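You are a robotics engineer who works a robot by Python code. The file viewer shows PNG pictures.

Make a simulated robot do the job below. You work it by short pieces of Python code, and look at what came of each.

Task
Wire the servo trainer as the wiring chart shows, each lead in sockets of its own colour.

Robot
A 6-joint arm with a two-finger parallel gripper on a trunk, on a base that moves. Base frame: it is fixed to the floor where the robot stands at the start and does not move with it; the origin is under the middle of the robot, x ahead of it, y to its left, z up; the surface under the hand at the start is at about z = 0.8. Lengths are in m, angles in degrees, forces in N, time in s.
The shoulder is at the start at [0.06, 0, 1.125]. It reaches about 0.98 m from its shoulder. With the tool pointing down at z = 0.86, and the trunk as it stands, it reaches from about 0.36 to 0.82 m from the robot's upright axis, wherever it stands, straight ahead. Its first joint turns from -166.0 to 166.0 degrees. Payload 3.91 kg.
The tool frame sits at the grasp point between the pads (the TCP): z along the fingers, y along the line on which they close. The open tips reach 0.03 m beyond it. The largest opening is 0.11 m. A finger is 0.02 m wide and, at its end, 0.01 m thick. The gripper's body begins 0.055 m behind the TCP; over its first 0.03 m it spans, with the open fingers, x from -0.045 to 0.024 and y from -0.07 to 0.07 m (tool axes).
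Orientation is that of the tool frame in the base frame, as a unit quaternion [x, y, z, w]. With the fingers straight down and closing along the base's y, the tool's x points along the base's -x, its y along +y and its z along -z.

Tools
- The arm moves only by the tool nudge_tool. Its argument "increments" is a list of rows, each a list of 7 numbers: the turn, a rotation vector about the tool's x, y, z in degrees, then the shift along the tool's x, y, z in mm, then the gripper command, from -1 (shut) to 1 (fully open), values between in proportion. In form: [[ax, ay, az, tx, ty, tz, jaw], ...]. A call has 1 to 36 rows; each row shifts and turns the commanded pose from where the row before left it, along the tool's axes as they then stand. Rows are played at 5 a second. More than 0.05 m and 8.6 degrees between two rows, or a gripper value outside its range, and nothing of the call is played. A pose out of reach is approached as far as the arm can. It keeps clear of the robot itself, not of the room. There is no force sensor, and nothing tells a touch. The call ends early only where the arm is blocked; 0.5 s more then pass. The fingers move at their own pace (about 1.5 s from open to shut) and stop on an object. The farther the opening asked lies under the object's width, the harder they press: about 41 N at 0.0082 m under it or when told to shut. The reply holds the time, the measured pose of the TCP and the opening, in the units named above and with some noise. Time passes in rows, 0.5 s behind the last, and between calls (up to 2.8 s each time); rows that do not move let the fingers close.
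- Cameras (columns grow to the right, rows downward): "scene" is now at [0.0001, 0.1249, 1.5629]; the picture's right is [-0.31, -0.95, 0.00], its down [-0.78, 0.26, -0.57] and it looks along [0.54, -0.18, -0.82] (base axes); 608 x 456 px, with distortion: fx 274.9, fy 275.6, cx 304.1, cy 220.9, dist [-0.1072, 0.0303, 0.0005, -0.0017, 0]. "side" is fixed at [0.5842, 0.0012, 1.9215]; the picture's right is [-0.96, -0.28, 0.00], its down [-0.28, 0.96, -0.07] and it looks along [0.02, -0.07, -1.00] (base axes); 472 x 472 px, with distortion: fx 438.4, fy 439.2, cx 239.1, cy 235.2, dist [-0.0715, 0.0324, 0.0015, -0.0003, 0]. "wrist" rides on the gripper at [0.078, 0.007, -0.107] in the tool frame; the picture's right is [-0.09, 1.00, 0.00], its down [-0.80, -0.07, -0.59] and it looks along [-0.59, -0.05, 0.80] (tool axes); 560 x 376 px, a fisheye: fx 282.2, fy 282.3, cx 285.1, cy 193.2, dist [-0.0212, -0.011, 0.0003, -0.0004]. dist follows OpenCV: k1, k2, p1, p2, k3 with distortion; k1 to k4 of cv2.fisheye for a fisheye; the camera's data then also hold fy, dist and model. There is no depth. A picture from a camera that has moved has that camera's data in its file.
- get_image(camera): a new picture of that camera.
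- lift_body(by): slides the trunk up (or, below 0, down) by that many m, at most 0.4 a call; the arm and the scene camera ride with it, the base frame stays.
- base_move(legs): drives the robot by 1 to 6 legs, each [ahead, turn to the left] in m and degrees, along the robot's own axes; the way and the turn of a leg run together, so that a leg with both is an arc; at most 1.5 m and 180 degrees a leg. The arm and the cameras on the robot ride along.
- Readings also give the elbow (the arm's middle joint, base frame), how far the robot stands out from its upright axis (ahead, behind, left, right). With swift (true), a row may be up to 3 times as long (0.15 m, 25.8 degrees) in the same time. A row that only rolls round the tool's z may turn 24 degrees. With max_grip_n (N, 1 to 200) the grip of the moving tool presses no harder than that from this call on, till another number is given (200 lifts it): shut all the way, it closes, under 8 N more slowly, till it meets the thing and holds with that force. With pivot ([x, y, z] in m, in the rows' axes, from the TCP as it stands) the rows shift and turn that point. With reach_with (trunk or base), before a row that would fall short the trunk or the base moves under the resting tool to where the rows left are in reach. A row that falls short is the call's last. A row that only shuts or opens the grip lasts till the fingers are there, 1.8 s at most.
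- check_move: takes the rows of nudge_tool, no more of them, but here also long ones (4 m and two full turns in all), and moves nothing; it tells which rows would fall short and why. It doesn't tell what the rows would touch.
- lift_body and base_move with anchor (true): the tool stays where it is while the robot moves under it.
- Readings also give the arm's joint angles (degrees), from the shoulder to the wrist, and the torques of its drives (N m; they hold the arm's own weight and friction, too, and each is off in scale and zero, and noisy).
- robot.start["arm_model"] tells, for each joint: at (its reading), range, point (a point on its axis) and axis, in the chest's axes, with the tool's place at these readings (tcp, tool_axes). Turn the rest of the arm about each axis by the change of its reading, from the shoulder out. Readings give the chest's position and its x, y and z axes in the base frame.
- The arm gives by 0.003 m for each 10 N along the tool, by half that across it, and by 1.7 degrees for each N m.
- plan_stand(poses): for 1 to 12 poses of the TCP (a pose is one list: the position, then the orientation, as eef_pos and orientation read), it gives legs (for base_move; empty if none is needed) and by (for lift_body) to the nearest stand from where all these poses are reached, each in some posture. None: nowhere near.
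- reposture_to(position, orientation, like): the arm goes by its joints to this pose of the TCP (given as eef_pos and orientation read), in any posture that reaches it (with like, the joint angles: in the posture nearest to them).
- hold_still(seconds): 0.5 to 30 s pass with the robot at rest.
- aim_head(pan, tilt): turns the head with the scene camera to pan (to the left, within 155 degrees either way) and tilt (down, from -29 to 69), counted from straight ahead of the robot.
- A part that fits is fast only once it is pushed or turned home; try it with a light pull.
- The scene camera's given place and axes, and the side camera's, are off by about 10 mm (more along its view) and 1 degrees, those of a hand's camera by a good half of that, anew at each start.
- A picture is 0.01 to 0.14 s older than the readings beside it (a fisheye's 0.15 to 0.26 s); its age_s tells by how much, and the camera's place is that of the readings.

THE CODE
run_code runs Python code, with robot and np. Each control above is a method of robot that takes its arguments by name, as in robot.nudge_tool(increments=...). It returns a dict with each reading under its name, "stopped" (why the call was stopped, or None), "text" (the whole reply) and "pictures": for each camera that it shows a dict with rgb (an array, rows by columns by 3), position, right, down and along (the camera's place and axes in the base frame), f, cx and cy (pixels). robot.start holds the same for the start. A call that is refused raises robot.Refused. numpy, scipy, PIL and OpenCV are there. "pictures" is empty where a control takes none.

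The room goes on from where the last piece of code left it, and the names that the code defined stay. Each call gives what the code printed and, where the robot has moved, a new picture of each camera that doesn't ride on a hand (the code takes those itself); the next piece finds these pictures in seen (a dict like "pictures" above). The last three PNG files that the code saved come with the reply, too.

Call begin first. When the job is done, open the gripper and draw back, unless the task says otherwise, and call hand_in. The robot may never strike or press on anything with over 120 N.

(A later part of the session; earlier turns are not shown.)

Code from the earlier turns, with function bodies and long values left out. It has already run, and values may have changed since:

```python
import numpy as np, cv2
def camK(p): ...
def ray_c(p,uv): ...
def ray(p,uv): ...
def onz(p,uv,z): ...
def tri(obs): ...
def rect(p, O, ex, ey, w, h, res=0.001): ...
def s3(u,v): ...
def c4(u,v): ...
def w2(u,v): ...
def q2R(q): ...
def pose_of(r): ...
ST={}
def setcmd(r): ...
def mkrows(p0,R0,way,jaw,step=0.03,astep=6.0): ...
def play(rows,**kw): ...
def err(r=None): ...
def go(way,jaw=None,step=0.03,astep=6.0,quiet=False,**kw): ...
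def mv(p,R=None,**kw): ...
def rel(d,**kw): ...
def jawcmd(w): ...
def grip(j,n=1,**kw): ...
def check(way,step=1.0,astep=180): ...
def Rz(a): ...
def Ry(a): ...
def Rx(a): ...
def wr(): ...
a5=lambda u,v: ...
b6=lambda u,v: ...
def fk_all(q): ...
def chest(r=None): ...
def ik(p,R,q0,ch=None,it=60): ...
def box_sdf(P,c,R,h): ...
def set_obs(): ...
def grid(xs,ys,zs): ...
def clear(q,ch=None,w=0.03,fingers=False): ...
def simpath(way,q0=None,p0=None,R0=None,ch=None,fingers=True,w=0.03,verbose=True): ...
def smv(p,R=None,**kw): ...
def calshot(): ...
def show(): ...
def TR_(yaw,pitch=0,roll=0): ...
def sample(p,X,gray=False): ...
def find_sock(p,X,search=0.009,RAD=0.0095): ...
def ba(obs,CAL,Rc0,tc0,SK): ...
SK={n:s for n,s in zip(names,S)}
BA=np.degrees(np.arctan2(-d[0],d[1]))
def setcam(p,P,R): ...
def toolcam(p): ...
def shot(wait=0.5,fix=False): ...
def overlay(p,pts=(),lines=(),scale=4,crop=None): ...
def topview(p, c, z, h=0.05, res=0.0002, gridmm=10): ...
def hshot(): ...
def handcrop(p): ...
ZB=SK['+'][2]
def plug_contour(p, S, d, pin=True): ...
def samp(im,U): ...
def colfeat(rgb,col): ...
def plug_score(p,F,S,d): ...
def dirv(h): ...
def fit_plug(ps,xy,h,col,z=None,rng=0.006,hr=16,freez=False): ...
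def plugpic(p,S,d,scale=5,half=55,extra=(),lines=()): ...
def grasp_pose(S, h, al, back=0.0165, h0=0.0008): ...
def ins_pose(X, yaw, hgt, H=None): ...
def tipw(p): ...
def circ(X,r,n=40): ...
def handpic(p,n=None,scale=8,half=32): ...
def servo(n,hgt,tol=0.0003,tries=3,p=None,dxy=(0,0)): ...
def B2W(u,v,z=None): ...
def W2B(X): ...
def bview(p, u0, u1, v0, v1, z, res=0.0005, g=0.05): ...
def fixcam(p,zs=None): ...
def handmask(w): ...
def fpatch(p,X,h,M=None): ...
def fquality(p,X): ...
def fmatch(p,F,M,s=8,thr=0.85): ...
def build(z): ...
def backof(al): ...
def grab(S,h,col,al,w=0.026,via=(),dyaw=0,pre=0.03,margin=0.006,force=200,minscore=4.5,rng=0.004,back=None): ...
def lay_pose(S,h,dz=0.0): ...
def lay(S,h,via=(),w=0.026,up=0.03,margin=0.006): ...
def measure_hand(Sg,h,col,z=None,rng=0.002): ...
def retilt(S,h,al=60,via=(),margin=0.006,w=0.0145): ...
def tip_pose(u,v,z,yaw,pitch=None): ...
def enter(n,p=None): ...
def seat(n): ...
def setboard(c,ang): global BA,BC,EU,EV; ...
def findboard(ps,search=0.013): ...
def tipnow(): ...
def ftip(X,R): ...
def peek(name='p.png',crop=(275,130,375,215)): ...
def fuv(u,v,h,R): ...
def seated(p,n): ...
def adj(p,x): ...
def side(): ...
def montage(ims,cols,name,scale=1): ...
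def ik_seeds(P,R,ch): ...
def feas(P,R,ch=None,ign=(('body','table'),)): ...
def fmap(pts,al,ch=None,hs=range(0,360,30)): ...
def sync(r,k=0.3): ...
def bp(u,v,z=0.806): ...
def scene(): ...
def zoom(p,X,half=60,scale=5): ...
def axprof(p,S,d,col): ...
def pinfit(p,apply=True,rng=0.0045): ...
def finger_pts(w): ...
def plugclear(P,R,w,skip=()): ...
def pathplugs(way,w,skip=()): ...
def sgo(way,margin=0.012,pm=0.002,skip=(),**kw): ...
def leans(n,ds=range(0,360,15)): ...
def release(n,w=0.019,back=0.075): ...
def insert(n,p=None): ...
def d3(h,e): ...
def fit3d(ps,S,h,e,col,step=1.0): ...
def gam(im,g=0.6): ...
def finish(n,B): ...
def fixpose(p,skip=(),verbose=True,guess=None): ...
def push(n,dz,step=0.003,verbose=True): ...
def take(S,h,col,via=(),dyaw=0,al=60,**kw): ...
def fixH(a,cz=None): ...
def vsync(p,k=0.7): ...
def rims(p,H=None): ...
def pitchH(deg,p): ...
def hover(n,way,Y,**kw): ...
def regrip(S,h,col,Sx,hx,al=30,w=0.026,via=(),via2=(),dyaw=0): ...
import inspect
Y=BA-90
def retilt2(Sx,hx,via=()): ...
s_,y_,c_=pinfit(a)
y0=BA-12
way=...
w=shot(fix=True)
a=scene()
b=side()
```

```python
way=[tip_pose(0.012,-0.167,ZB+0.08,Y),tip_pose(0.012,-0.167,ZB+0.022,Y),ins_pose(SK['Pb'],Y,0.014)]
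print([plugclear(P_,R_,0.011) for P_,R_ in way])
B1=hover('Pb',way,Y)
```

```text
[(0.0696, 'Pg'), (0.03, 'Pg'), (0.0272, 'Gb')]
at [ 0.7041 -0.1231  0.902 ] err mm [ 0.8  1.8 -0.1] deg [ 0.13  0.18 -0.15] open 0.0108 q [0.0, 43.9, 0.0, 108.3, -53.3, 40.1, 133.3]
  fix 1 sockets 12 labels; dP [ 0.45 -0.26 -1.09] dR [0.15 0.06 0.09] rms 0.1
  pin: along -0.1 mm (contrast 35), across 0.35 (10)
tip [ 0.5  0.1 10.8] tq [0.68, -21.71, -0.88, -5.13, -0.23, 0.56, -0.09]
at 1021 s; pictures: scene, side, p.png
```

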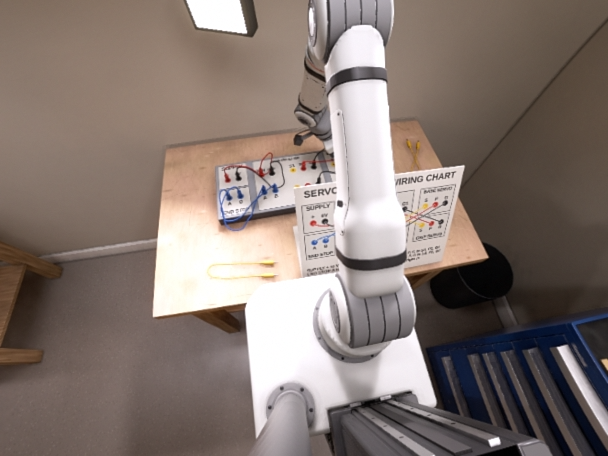

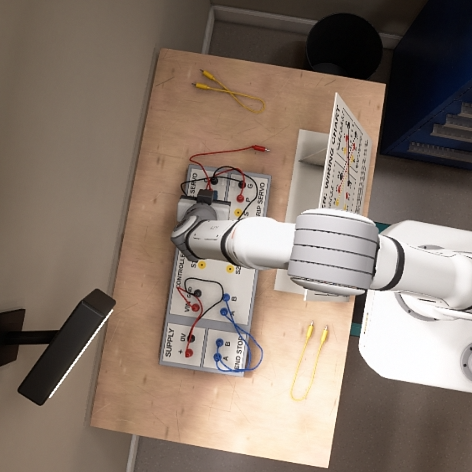

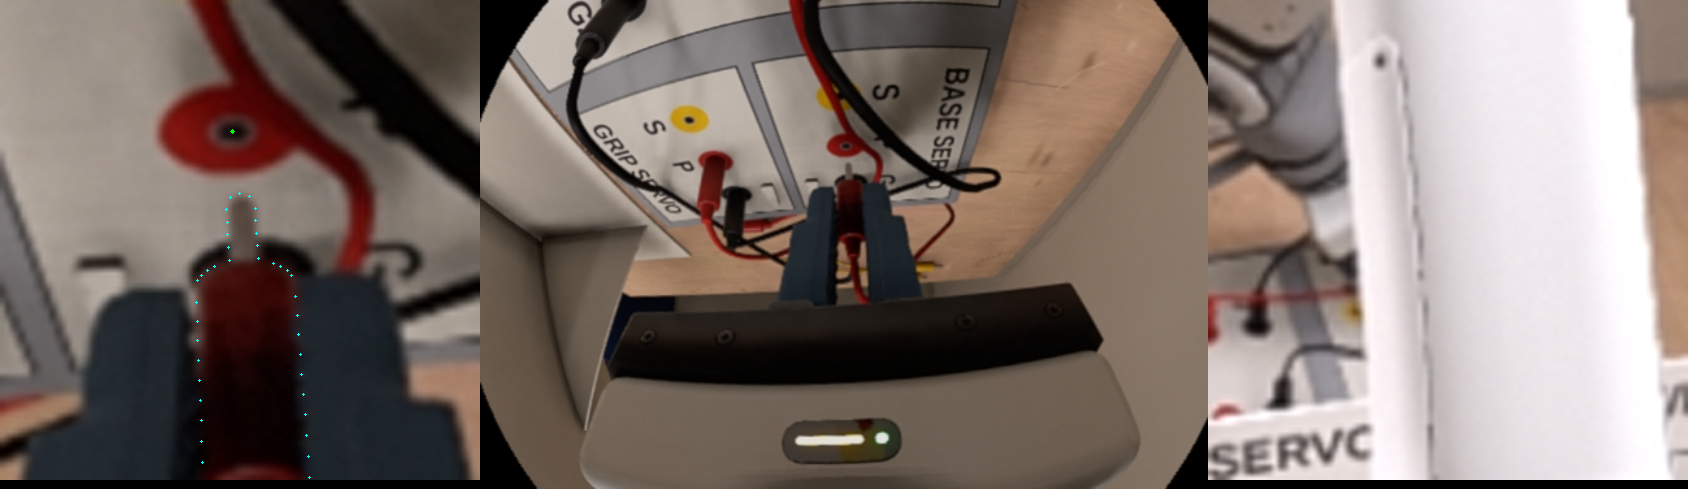

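```python
print(finish('Pb',B1))
```

```text
tip-socket mm [ 0.49  0.1  10.84] lag [ 0.45 -0.26 -1.09]
  tip-socket mm [0.66 0.19 1.87] lag [ 1.11 -0.05 -1.23]
  tip-socket mm [-0.58 -0.17  2.34] lag [ 0.53 -0.21 -0.9 ]
  push: tip [-0.25  1.27 -3.17] lag [0.8 1.  0.5] 14 tq2 -20.24
  push: tip [-0.26  1.34 -7.85] lag [0.8 1.4 1.7] 13 tq2 -18.31
  push: tip [ -0.26   1.27 -12.93] lag [0.8 1.4 2.6] 13 tq2 -17.16
  push: tip [ -0.25   1.26 -12.95] lag [0.7 1.5 4.6] 13 tq2 -15.38
seated Pb
opening 0.0189
  back: lag [ 0.3 -0.6 -0.8] 15 tq [  0.9  -21.03  -5.51  -0.27   0.55]
  back: lag [ 0.4  0.2 -1. ] 12 tq [  0.69 -20.76  -5.6   -0.32   0.5 ]
  back: lag [ 0.3 -0.4 -0.9] 15 tq [  0.59 -20.6   -5.6   -0.3    0.49]
  back: lag [ 0.7 -0.3 -0.5] 17 tq [  0.58 -20.18  -5.89  -0.35   0.49]
True
at 1034 s; pictures: scene, side, p.png
```

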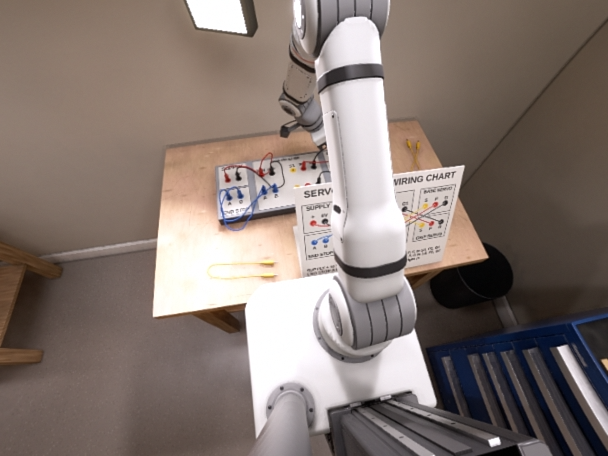

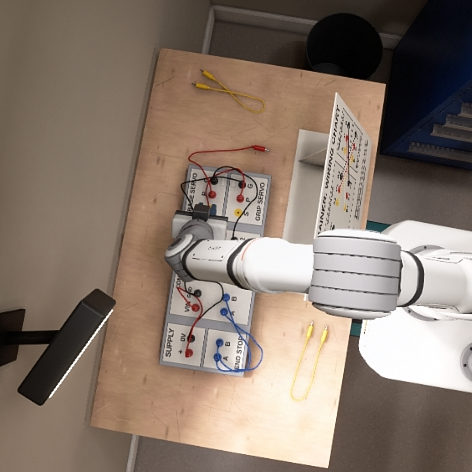

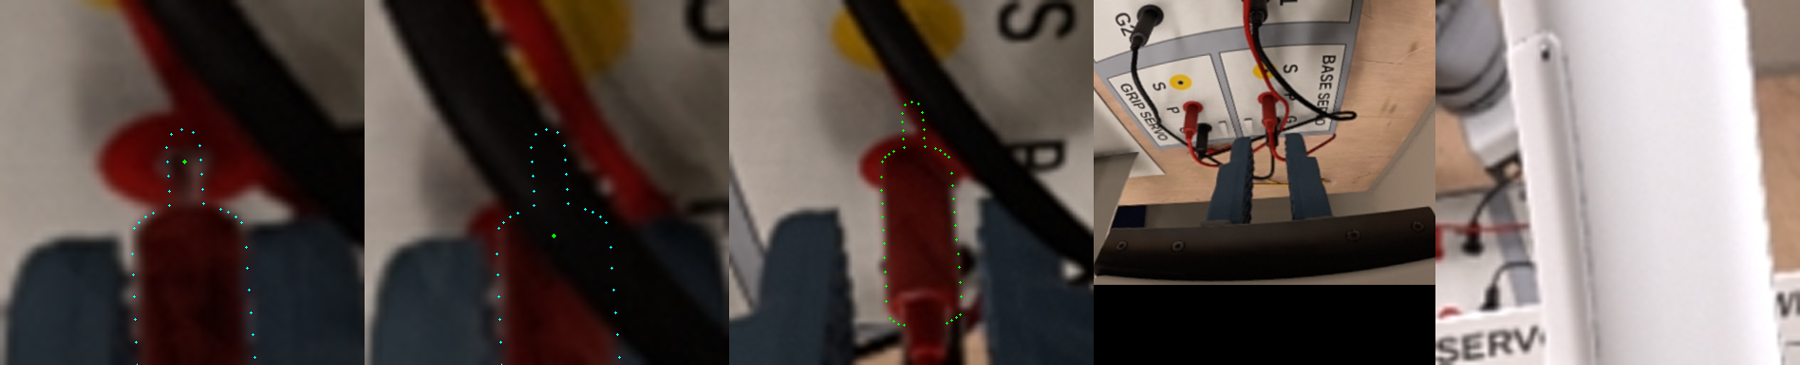

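```python
sgo([fuv(0.02,-0.12,0.15,TR_(Y,-15))],step=0.015,margin=0.008)
b=side()
S,h=fit_plug(b,bp(-0.078,-0.305)[:2],BA+182,'r',z=0.806,rng=0.012,hr=20)
print(W2B(S),h-BA)
for al in (60,45,30):
  for dy in (-10,0,10):
    P,R=grasp_pose(S,h+dy,al); r=feas(P,R); print(al,dy,None if r is None else (r[0],np.round(r[1])))
montage([bview(b,-0.2,0.2,-0.45,-0.0,0.806,res=0.0005),plugpic(b,S,dirv(h),10,25)],2,'p.png')
```

```text
at [ 0.6837 -0.0882  1.019 ] err mm [0.8 0.8 0.2] deg [-0.17 -0.01  0.15] open 0.0189 q [1.6, 27.3, 0.0, 110.1, -22.3, 43.7, 102.3]
  plug shoulder [ 0.6153 -0.2968  0.806 ] heading 183.4 score 12.4
[-0.078  -0.3076] 174.8314109474647
60 -10 ((0.008, 'upper', 'chart'), array([ 27.,  80.,   0.,  54., -13., 105., -11.]))
60 0 ((0.015, 'upper', 'chart'), array([ 24.,  78.,   0.,  59., -19., 101., -15.]))
60 10 ((0.002, 'body', 'board'), array([ 21.,  76.,   0.,  64., -24.,  96., -18.]))
45 -10 ((0.037, 'body', 'board'), array([ 28.,  69.,   0.,  71., -11.,  84., -10.]))
45 0 ((0.022, 'body', 'board'), array([ 25.,  68.,   0.,  74., -16.,  81., -14.]))
45 10 ((0.012, 'body', 'board'), array([ 23.,  66.,   0.,  78., -21.,  78., -18.]))
30 -10 ((0.042, 'body', 'board'), array([ 29.,  60.,   0.,  86.,  -9.,  64., -10.]))
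30 0 ((0.033, 'body', 'board'), array([ 27.,  59.,   0.,  88., -14.,  62., -15.]))
30 10 ((0.028, 'body', 'board'), array([ 25.,  58.,   0.,  90., -18.,  59., -19.]))
at 1036 s; pictures: scene, side, p.png
```

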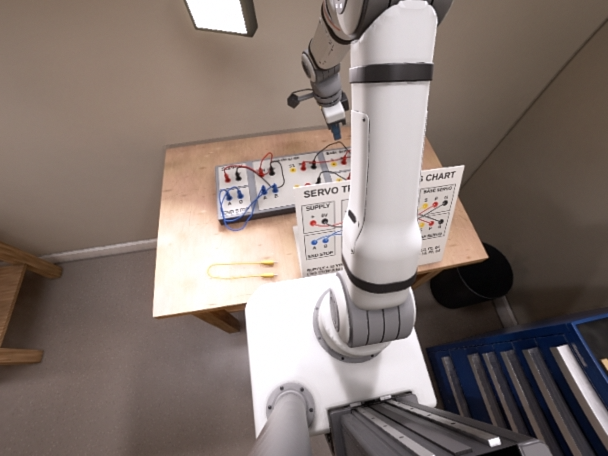

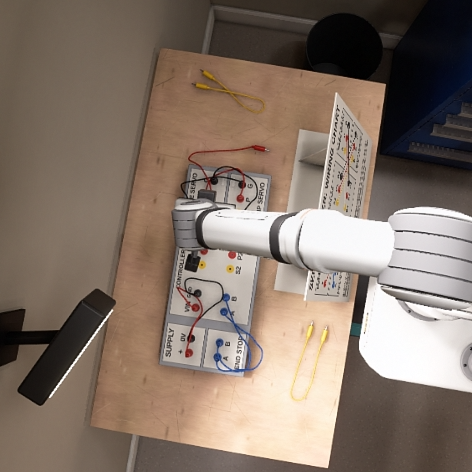

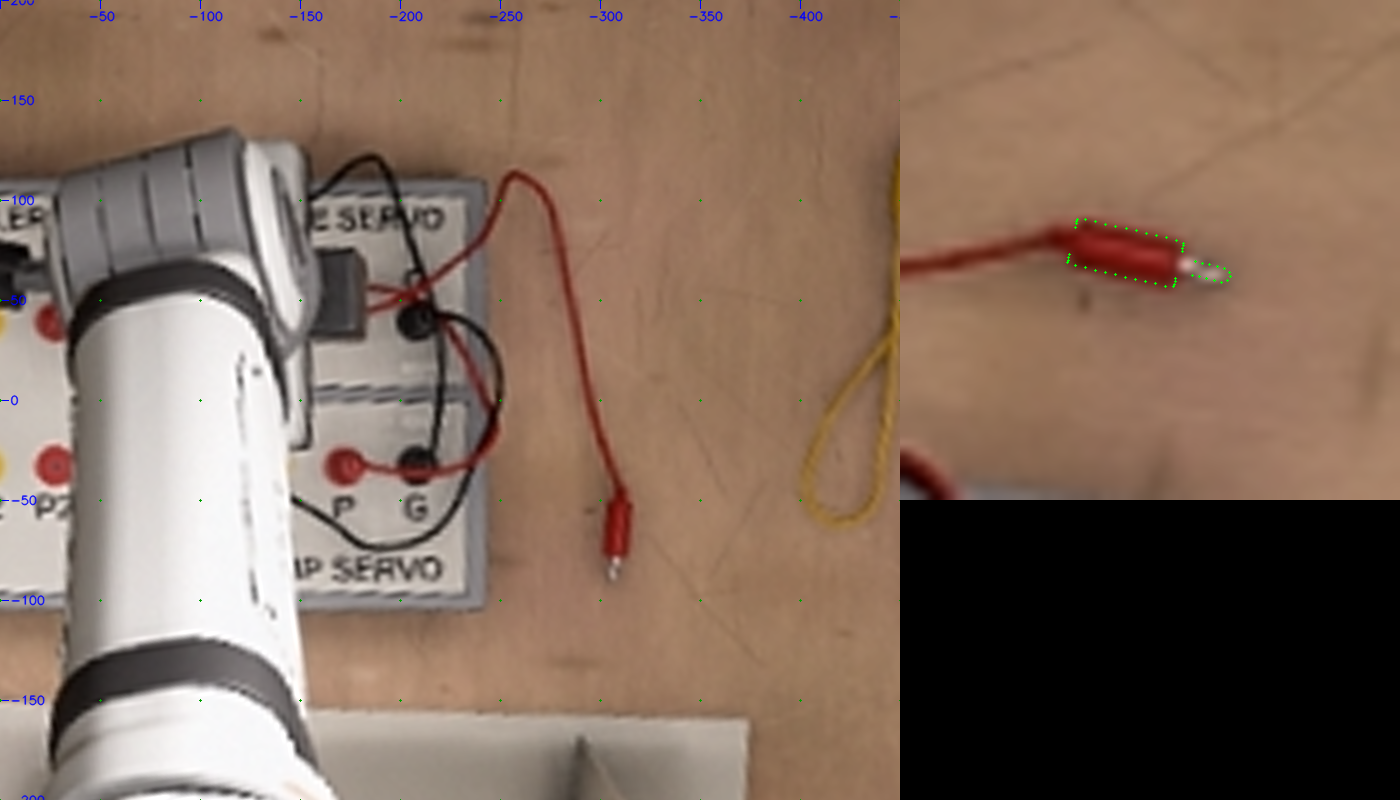

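```python
via=[fuv(0.0,-0.25,0.16,TR_(BA-50,0)),fuv(-0.04,-0.31,0.10,TR_(h-180,20))]
a=regrip(S,h,'r',bp(-0.10,-0.315),BA+168,al=30,via=via)
print(a.get('nob'),ST['H'])
if a['nob']<5:
    fixH(a); pinfit(a); print(ST['H'])
montage([gam(handpic(a,scale=5,half=40)),rims(a)[:800:2,::2]],2,'g.png')
```

```text
fix 1 sockets 11 labels; dP [ 1.31  0.81 -2.54] dR [-0.07  0.12 -0.04] rms 0.1
  plug shoulder [ 0.6143 -0.2986  0.806 ] heading 183.1 score 11.4
  plug shoulder [ 0.6142 -0.2987  0.806 ] heading 183.4 score 11.4
opening 0.0106
  fix 1 sockets 7 labels; dP [ 1.73  0.15 -1.87] dR [-0.13  0.08 -0.06] rms 0.07
  plug shoulder [ 0.6146 -0.2992  0.806 ] heading 182.5 score 10.3
  in tool [0.009  0.0003 0.035 ] [ 0.8653 -0.0006  0.5013] corner z 0.8008 moved mm [ 0.4 -0.5  0. ]
opening 0.0146
  plug shoulder [ 0.5918 -0.3089  0.806 ] heading 176.5 score 9.7
opening 0.0106
  fix 0 sockets 1 labels; dP [ 1.36 -0.04 -1.82] dR [-0.07 -0.01 -0.08] rms 0.0
  plug shoulder [ 0.5944 -0.3069  0.806 ] heading 174.7 score 9.8
  in tool [0.0038 0.0005 0.0399] [0.5002 0.0003 0.8659] corner z 0.799 back 0.0154 moved mm [2.5 0.4 0. ]
  pin: along 0.2 mm (contrast 20), across 0.05 (19)
1 (array([0.004 , 0.0003, 0.0402]), array([0.5002, 0.    , 0.8659]))
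  reading dz -1.0 camera reading dz -0.5 corner 0.799
  pin: along 0.9 mm (contrast 20), across 0.00 (19)
  H (array([0.0035, 0.0003, 0.0415]), array([0.5002, 0.    , 0.8659]))
  pin: along 0.0 mm (contrast 20), across 0.00 (19)
(array([0.0035, 0.0003, 0.0415]), array([0.5002, 0.    , 0.8659]))
at 1051 s; pictures: scene, side, g.png
```

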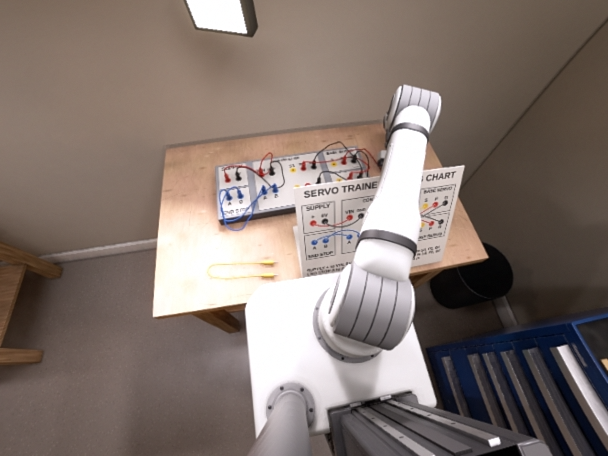

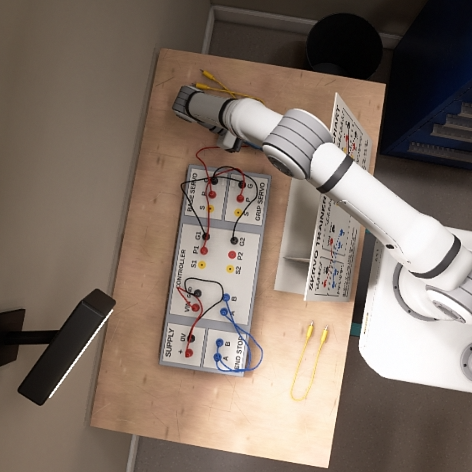

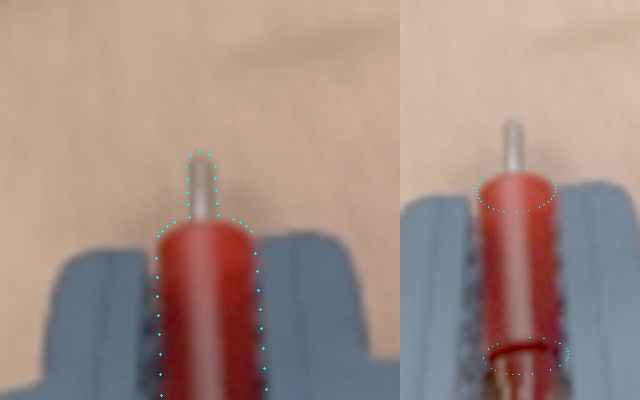

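```python
St,dt=ST['H']; ST['H']=(St+0.0008*np.array([-0.45,0,0.89]),dt)
y0=BA-12
way=[(ST['p']+[0,0,0.02],ST['R']),tip_pose(-0.09,-0.31,ZB+0.04,y0,42),tip_pose(-0.07,-0.29,ZB+0.11,y0-15,15),tip_pose(-0.06,-0.24,ZB+0.16,BA-60,-10),tip_pose(-0.07,-0.16,ZB+0.16,Y)]
sgo(way,step=0.012,astep=4,margin=0.004)
w=shot(fix=True); a=scene(); b=side()
montage([bview(b,-0.15,0.25,-0.45,-0.0,ZB,res=0.0007),zoom(a,bp(0.0,-0.2,0.88),60,4),w['rgb']],3,'p.png')
```

```text
at [ 0.5989 -0.1313  1.0521] err mm [0.8 0.2 0.4] deg [0.26 0.15 0.  ] open 0.0106 q [-0.2, 16.3, 0.0, 125.9, -43.7, 45.8, 121.2]
  fix 0 sockets 7 labels; dP [ 0.65  0.87 -1.69] dR [-0.01 -0.1   0.09] rms 0.07
at 1059 s; pictures: scene, side, p.png
```

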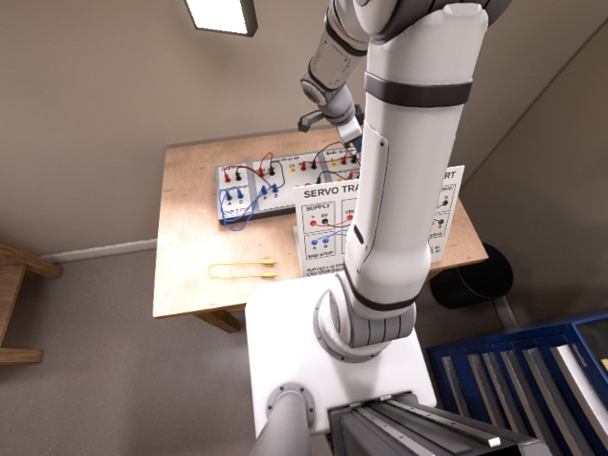

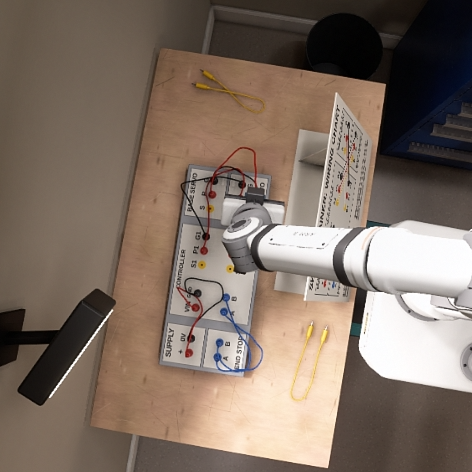

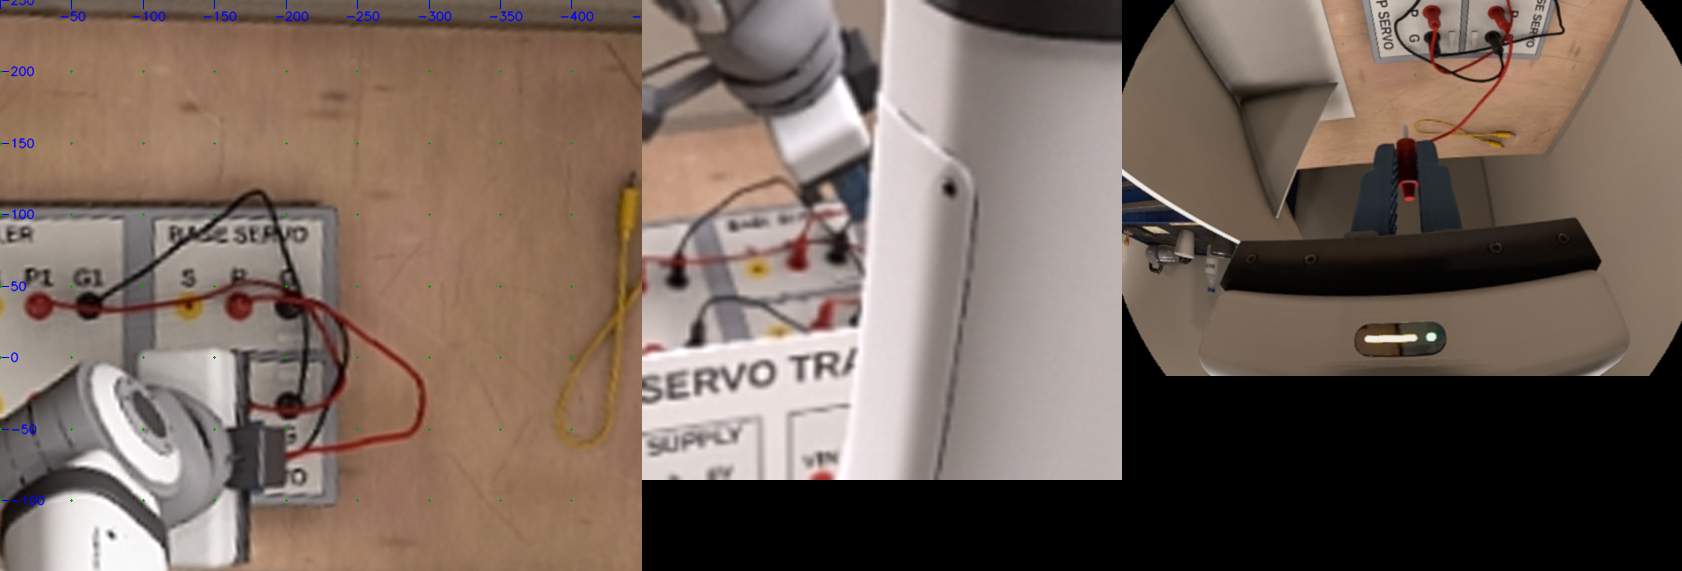

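```python
way=[tip_pose(-0.045,-0.09,ZB+0.155,Y),tip_pose(-0.035,-0.035,ZB+0.11,Y),ins_pose(SK['P2'],Y,0.05)]
B1=hover('P2',way,Y)
```

```text
at [0.6148 0.0023 0.9039] err mm [ 1.7 -1.   0.2] deg [ 0.26  0.1  -0.15] open 0.0106 q [-16.9, 39.2, 0.0, 119.0, -47.5, 40.6, 146.3]
  fix 3 sockets 14 labels; dP [ 0.6  -1.15 -0.86] dR [0.23 0.02 0.17] rms 0.09
  pin: along 0.1 mm (contrast 53), across 0.35 (9)
tip [ 0.8 -1.  11.1] tq [0.7, -19.66, -0.67, -4.19, -0.26, 0.61, -0.08]
at 1063 s; pictures: scene, side, p.png
```

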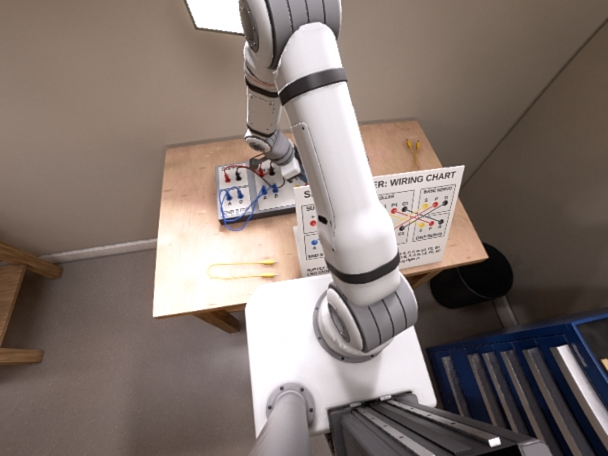

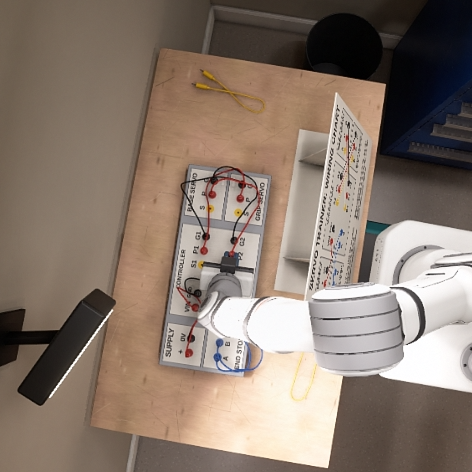

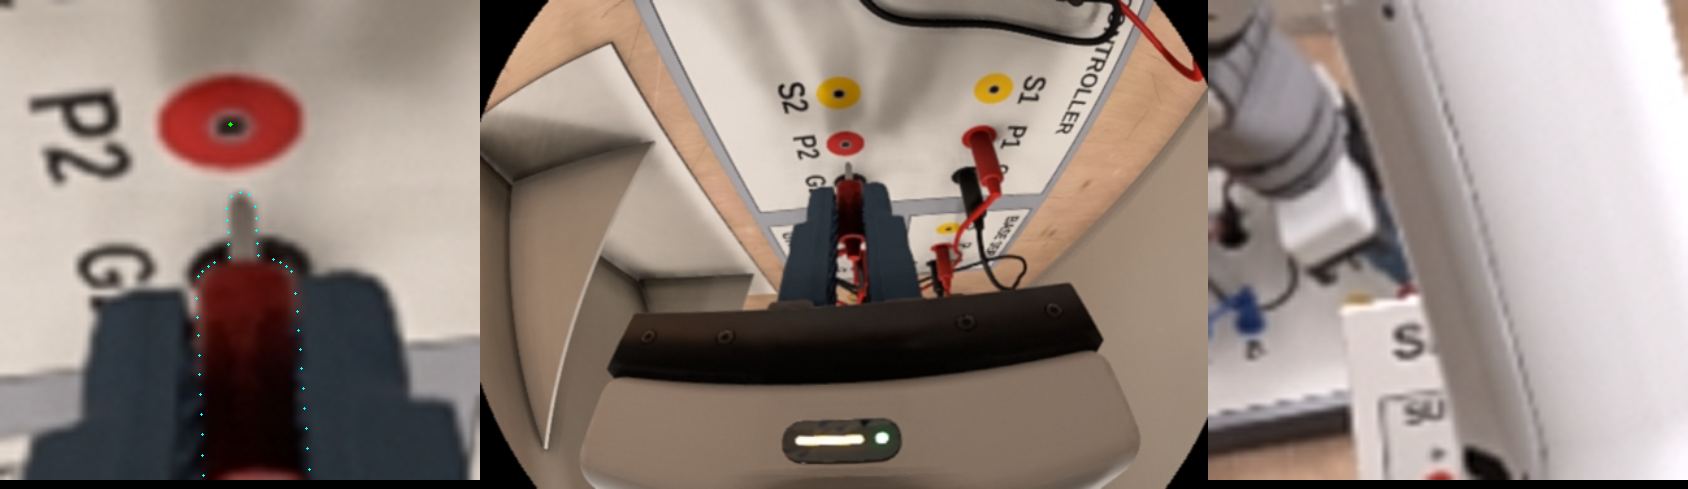

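```python
print(finish('P2',B1))
```

```text
tip-socket mm [ 0.82 -1.02 11.08] lag [ 0.6  -1.15 -0.86]
  tip-socket mm [-0.62  0.07  2.49] lag [-0.01 -1.07 -0.37]
  tip-socket mm [0.5  0.   1.21] lag [ 0.45 -1.05 -1.17]
  push: tip [ 0.03 -1.79 -3.62] lag [-0.  -2.6 -0.4] 15 tq2 -19.04
  push: tip [ 0.05 -1.89 -8.99] lag [-0.  -2.7  0.2] 14 tq2 -18.58
  push: tip [  0.04  -1.84 -13.57] lag [-0.2 -2.4  1.6] 13 tq2 -16.5
  push: tip [  0.06  -1.88 -15.31] lag [-0.1 -2.5  1.9] 13 tq2 -16.78
  push: tip [  0.05  -1.9  -15.31] lag [-0.1 -2.3  3.8] 12 tq2 -14.11
  push: tip [ -0.01  -1.83 -15.24] lag [-0.1 -2.1  5.8] 10 tq2 -12.98
seated P2
opening 0.0189
  back: lag [-0.4 -1.3 -0.8] 12 tq [  0.77 -19.09  -4.23  -0.19   0.57]
  back: lag [ 0.  -1.3 -0.9] 14 tq [  0.76 -19.08  -4.32  -0.24   0.56]
  back: lag [ 0.1 -1.2 -1.1] 16 tq [  0.69 -18.74  -4.64  -0.22   0.56]
  back: lag [ 0.8 -1.4 -1.1] 17 tq [  0.83 -18.49  -4.81  -0.24   0.54]
True
at 1078 s; pictures: scene, side, p.png
```

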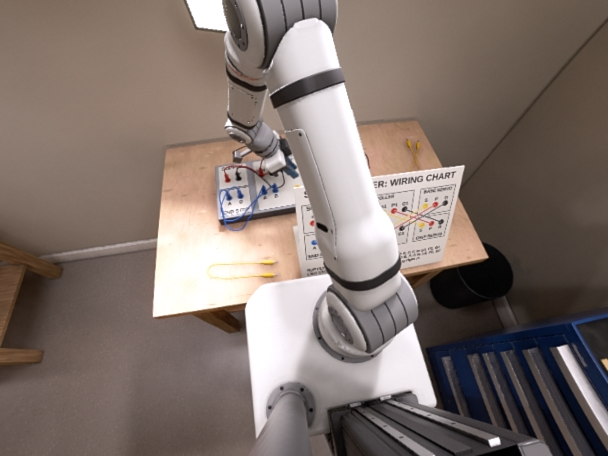

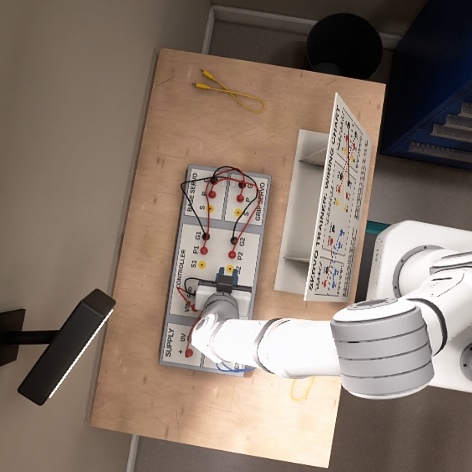

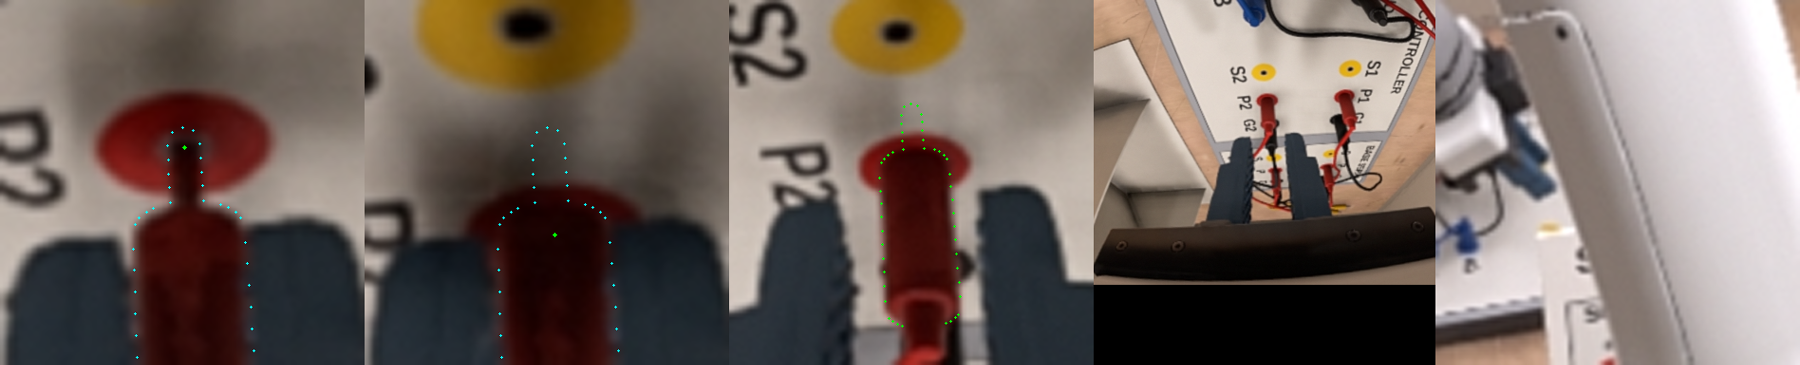

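```python
sgo([fuv(-0.035,-0.02,0.15,TR_(Y,-20))],step=0.015,margin=0.008)
b=side()
PL=[]
for uv,hh in [((0.125,-0.457),355),((0.11,-0.495),325)]:
    S,h=fit_plug(b,bp(*uv)[:2],BA+hh,'y',z=0.806,rng=0.012,hr=16); PL.append((S,h)); print(W2B(S),h-BA)
S,h=PL[0]
for al in (60,45,30,15):
  for dy in (0,10):
    P,R=grasp_pose(S,h+dy,al); r=feas(P,R); print(al,dy,None if r is None else (r[0],np.round(r[1])))
montage([bview(b,-0.2,0.2,-0.55,-0.0,0.806,res=0.0006)]+[plugpic(b,S,dirv(h),8,25) for S,h in PL],3,'p.png')
```

```text
at [0.6131 0.0018 1.0201] err mm [-0.1 -2.3  2.1] deg [ 0.14  0.24 -0.33] open 0.0189 q [-13.0, 22.8, 0.0, 119.2, -27.7, 45.6, 121.7]
  plug shoulder [ 0.8333 -0.4123  0.806 ] heading 360.3 score 10.7
[ 0.1203 -0.4544] 351.6642551202024
  plug shoulder [ 0.8265 -0.4508  0.806 ] heading 340.9 score 11.3
[ 0.1078 -0.4914] 332.2968693712847
60 0 ((0.013, 'fore', 'chart'), array([ 44.,  66.,   0.,  93., 130.,  44.,  19.]))
60 10 ((0.006, 'fore', 'chart'), array([ 47.,  67.,   0.,  87., 112.,  46.,  28.]))
45 0 ((0.047, 'fore', 'chart'), array([ 42.,  62.,   0.,  89., 111.,  26.,  40.]))
45 10 ((0.043, 'fore', 'chart'), array([44., 64.,  0., 84., 93., 32., 49.]))
30 0 ((0.088, 'fore', 'chart'), array([39., 62.,  0., 81., 55., 19., 98.]))
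30 10 ((0.084, 'fore', 'chart'), array([41., 63.,  0., 77., 52., 26., 91.]))
15 0 ((0.057, 'cam', 'wall'), array([ 36.,  65.,   0.,  68.,  13.,  34., 139.]))
15 10 ((0.057, 'cam', 'wall'), array([ 37.,  66.,   0.,  66.,  16.,  38., 127.]))
at 1079 s; pictures: scene, side, p.png
```

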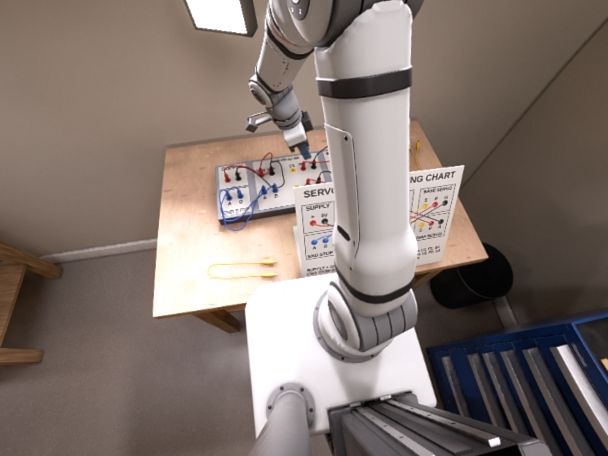

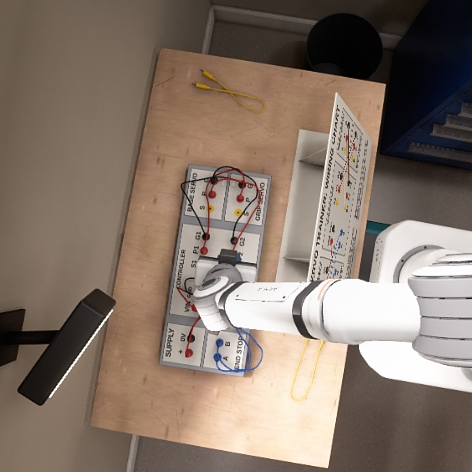

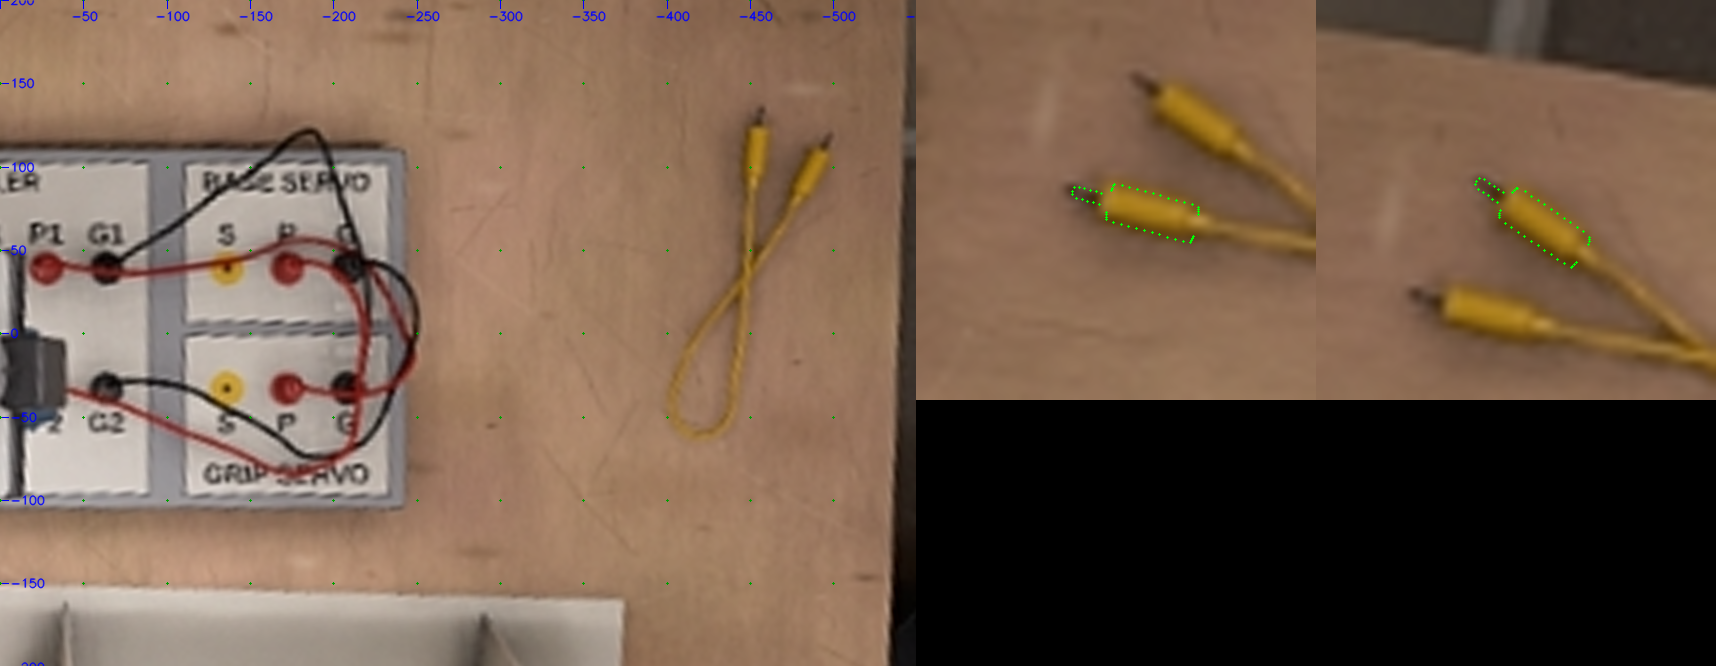

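```python
S,h=PL[0]; h=h-360
via=[fuv(0.0,-0.2,0.16,TR_(Y,0)),fuv(0.07,-0.38,0.12,TR_(h-180+30,5)),fuv(0.10,-0.45,0.05,TR_(h-180,15))]
a=take(S,h,'y',al=15,via=via,w=0.023)
print(ST['H'])
```

```text
fix 1 sockets 2 labels; dP [ 3.05 -0.77 -0.83] dR [-0.04 -0.04  0.14] rms 0.03
  plug shoulder [ 0.8368 -0.4156  0.806 ] heading 2.7 score 10.6
  plug shoulder [ 0.8347 -0.4141  0.806 ] heading 3.7 score 8.0
opening 0.0109
  fix 1 sockets 0 labels; dP [ 0.07  0.13 -1.27] dR [-0.16 -0.09 -0.14] rms 0.01
  plug shoulder [ 0.8346 -0.4144  0.806 ] heading 3.8 score 8.9
  in tool [0.0139 0.0001 0.0311] [0.9656 0.0017 0.2601] corner z 0.8008 moved mm [-0.2 -0.3  0. ]
(array([0.0142, 0.0003, 0.0312]), array([0.9656, 0.    , 0.2601]))
at 1089 s; pictures: scene, side, g.png
```

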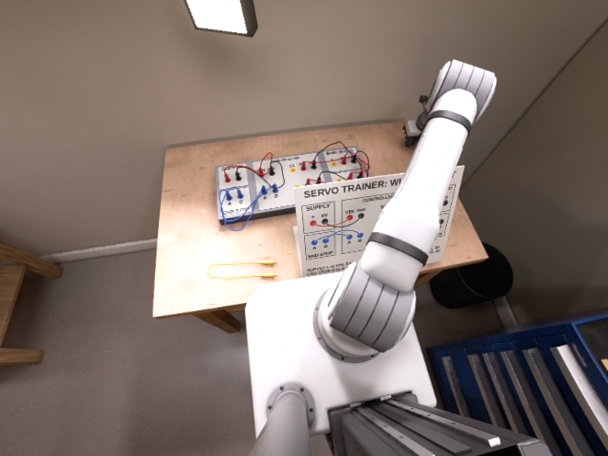

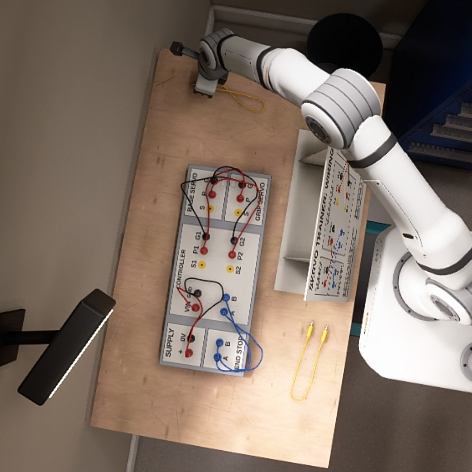

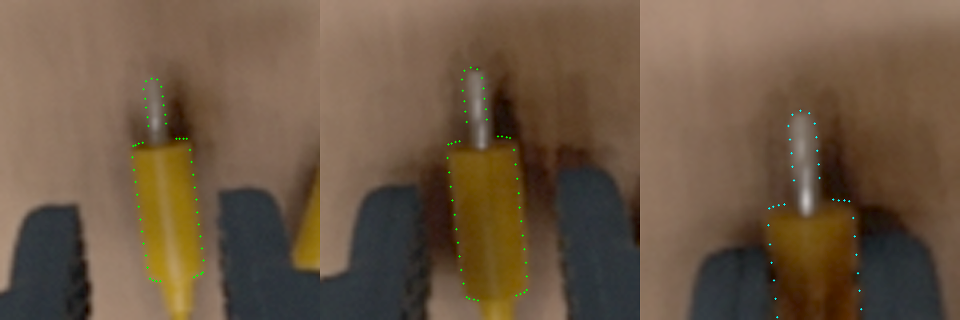

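```python
Sx=bp(0.10,-0.30); hx=BA+45
sgo([(ST['p']+[0,0,0.03],ST['R']),fuv(0.10,-0.40,0.03,TR_(h-180+20,15)),fuv(0.10,-0.32,0.01,TR_(hx-180,15))],step=0.012,margin=0.004)
b=side(); Z=bview(b,-0.2,0.2,-0.55,-0.1,0.806,res=0.0008)
a=retilt(Sx,hx,margin=0.004)
print(a.get('nob'),ST['H'],a['r']['opening'])
s_,y_,c_=pinfit(a); print(ST['H'])
montage([Z,gam(handpic(a,scale=5,half=40)),rims(a)[:800:2,::2]],3,'g.png')
```

```text
at [ 0.7889 -0.2896  0.8791] err mm [ 0.4 -0.9  0.3] deg [-0.02 -0.21  0.12] open 0.0106 q [30.3, 55.2, 0.0, 81.8, 22.4, 41.8, 85.6]
opening 0.015
  plug shoulder [ 0.788  -0.2613  0.806 ] heading 64.4 score 9.7
opening 0.0112
  fix 0 sockets 10 labels; dP [ 1.45  0.21 -1.79] dR [ 0.41  0.27 -0.01] rms 0.07
  plug shoulder [ 0.7906 -0.2622  0.806 ] heading 51.5 score 10.2
  in tool [0.0035 0.0003 0.0416] [0.4975 0.0022 0.8675] corner z 0.8 back 0.0168 moved mm [0.6 0.6 0. ]
10 (array([0.0036, 0.0003, 0.0417]), array([0.4975, 0.    , 0.8675])) 0.0112
  pin: along 0.2 mm (contrast 27), across 0.20 (23)
(array([0.0037, 0.0003, 0.0419]), array([0.4975, 0.    , 0.8675]))
at 1105 s; pictures: scene, side, g.png
```

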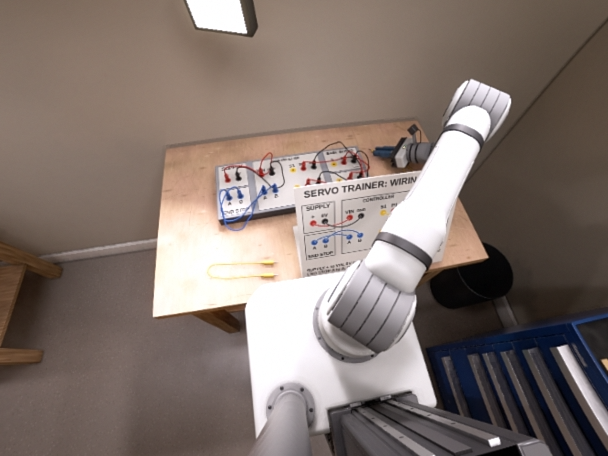

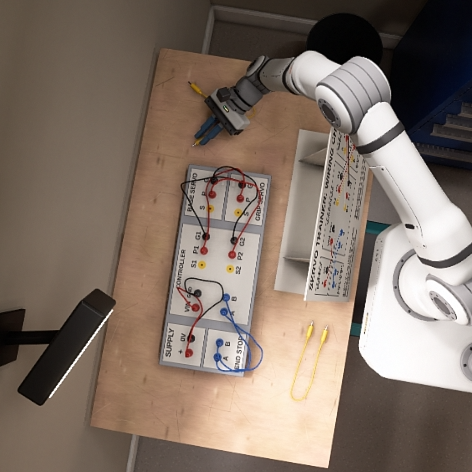

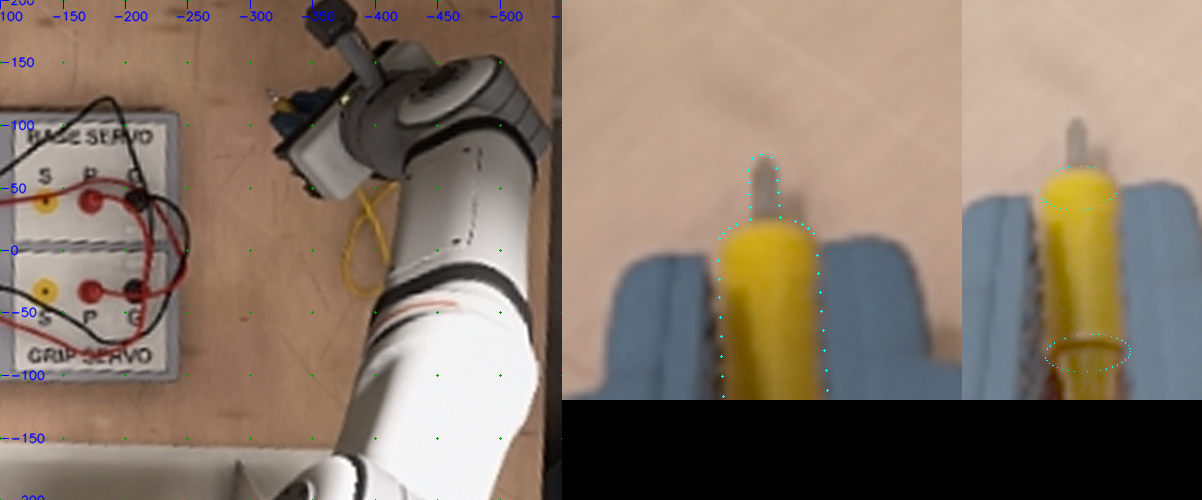

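```python
y0=hx-180
way=[(ST['p']+[0,0,0.02],ST['R']),tip_pose(0.10,-0.31,ZB+0.05,y0,42),tip_pose(0.10,-0.33,ZB+0.16,y0+15,15),tip_pose(0.11,-0.32,ZB+0.26,Y,0),tip_pose(0.12,-0.28,ZB+0.35,Y,0)]
sgo(way,step=0.012,astep=4,margin=0.004)
robot.hold_still(seconds=3)
a=scene(); b=side()
montage([bview(b,-0.2,0.25,-0.55,-0.1,0.806,res=0.0008),zoom(a,bp(0.1,-0.3,0.95),110,2.5)],2,'p.png')
```

```text
at [ 0.8078 -0.2512  1.2429] err mm [-0.4 -0.8 -0.7] deg [ 0.09 -0.07 -0.26] open 0.0112 q [22.0, 38.7, 0.0, 51.7, 0.1, 89.4, 66.0]
at 1118 s; pictures: scene, side, p.png
```

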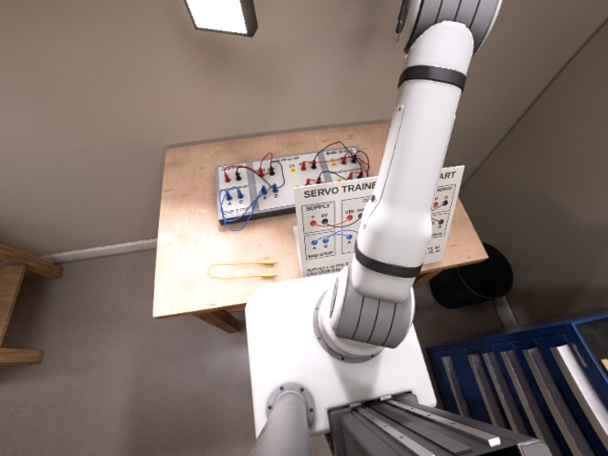

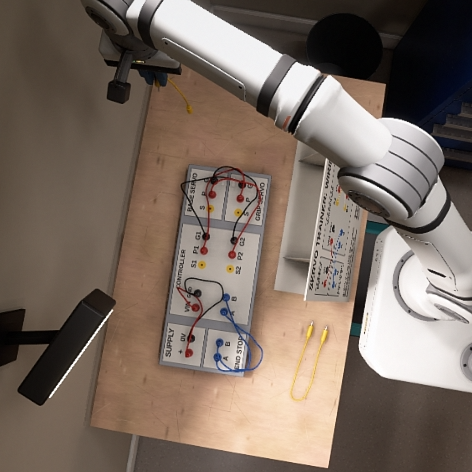

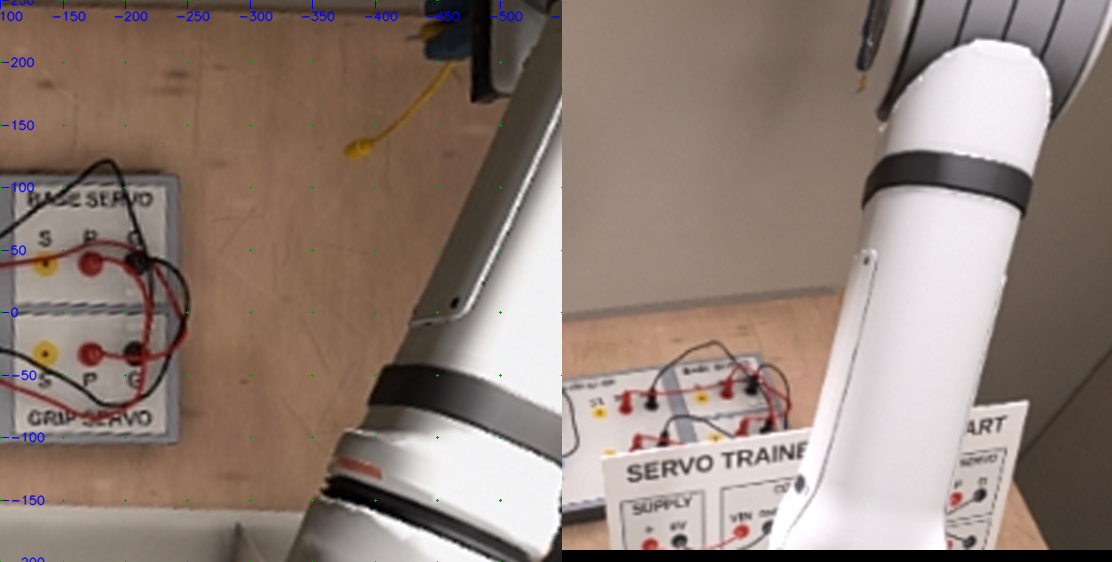

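```python
sgo([tip_pose(0.125,-0.24,ZB+0.35,Y,0)],step=0.006,margin=0.01)
robot.hold_still(seconds=2)
a=scene(); b=side()
montage([gam(zoom(b,bp(0.12,-0.32,0.95),45,7)),gam(zoom(a,bp(0.12,-0.32,1.0),75,4.2))],2,'p.png')
```

```text
at [ 0.8075 -0.2106  1.2431] err mm [ 0.3 -0.5 -0.5] deg [ 0.09 -0.07 -0.26] open 0.0112 q [18.5, 36.5, 0.0, 55.5, 0.1, 87.8, 69.4]
at 1122 s; pictures: scene, side, p.png
```

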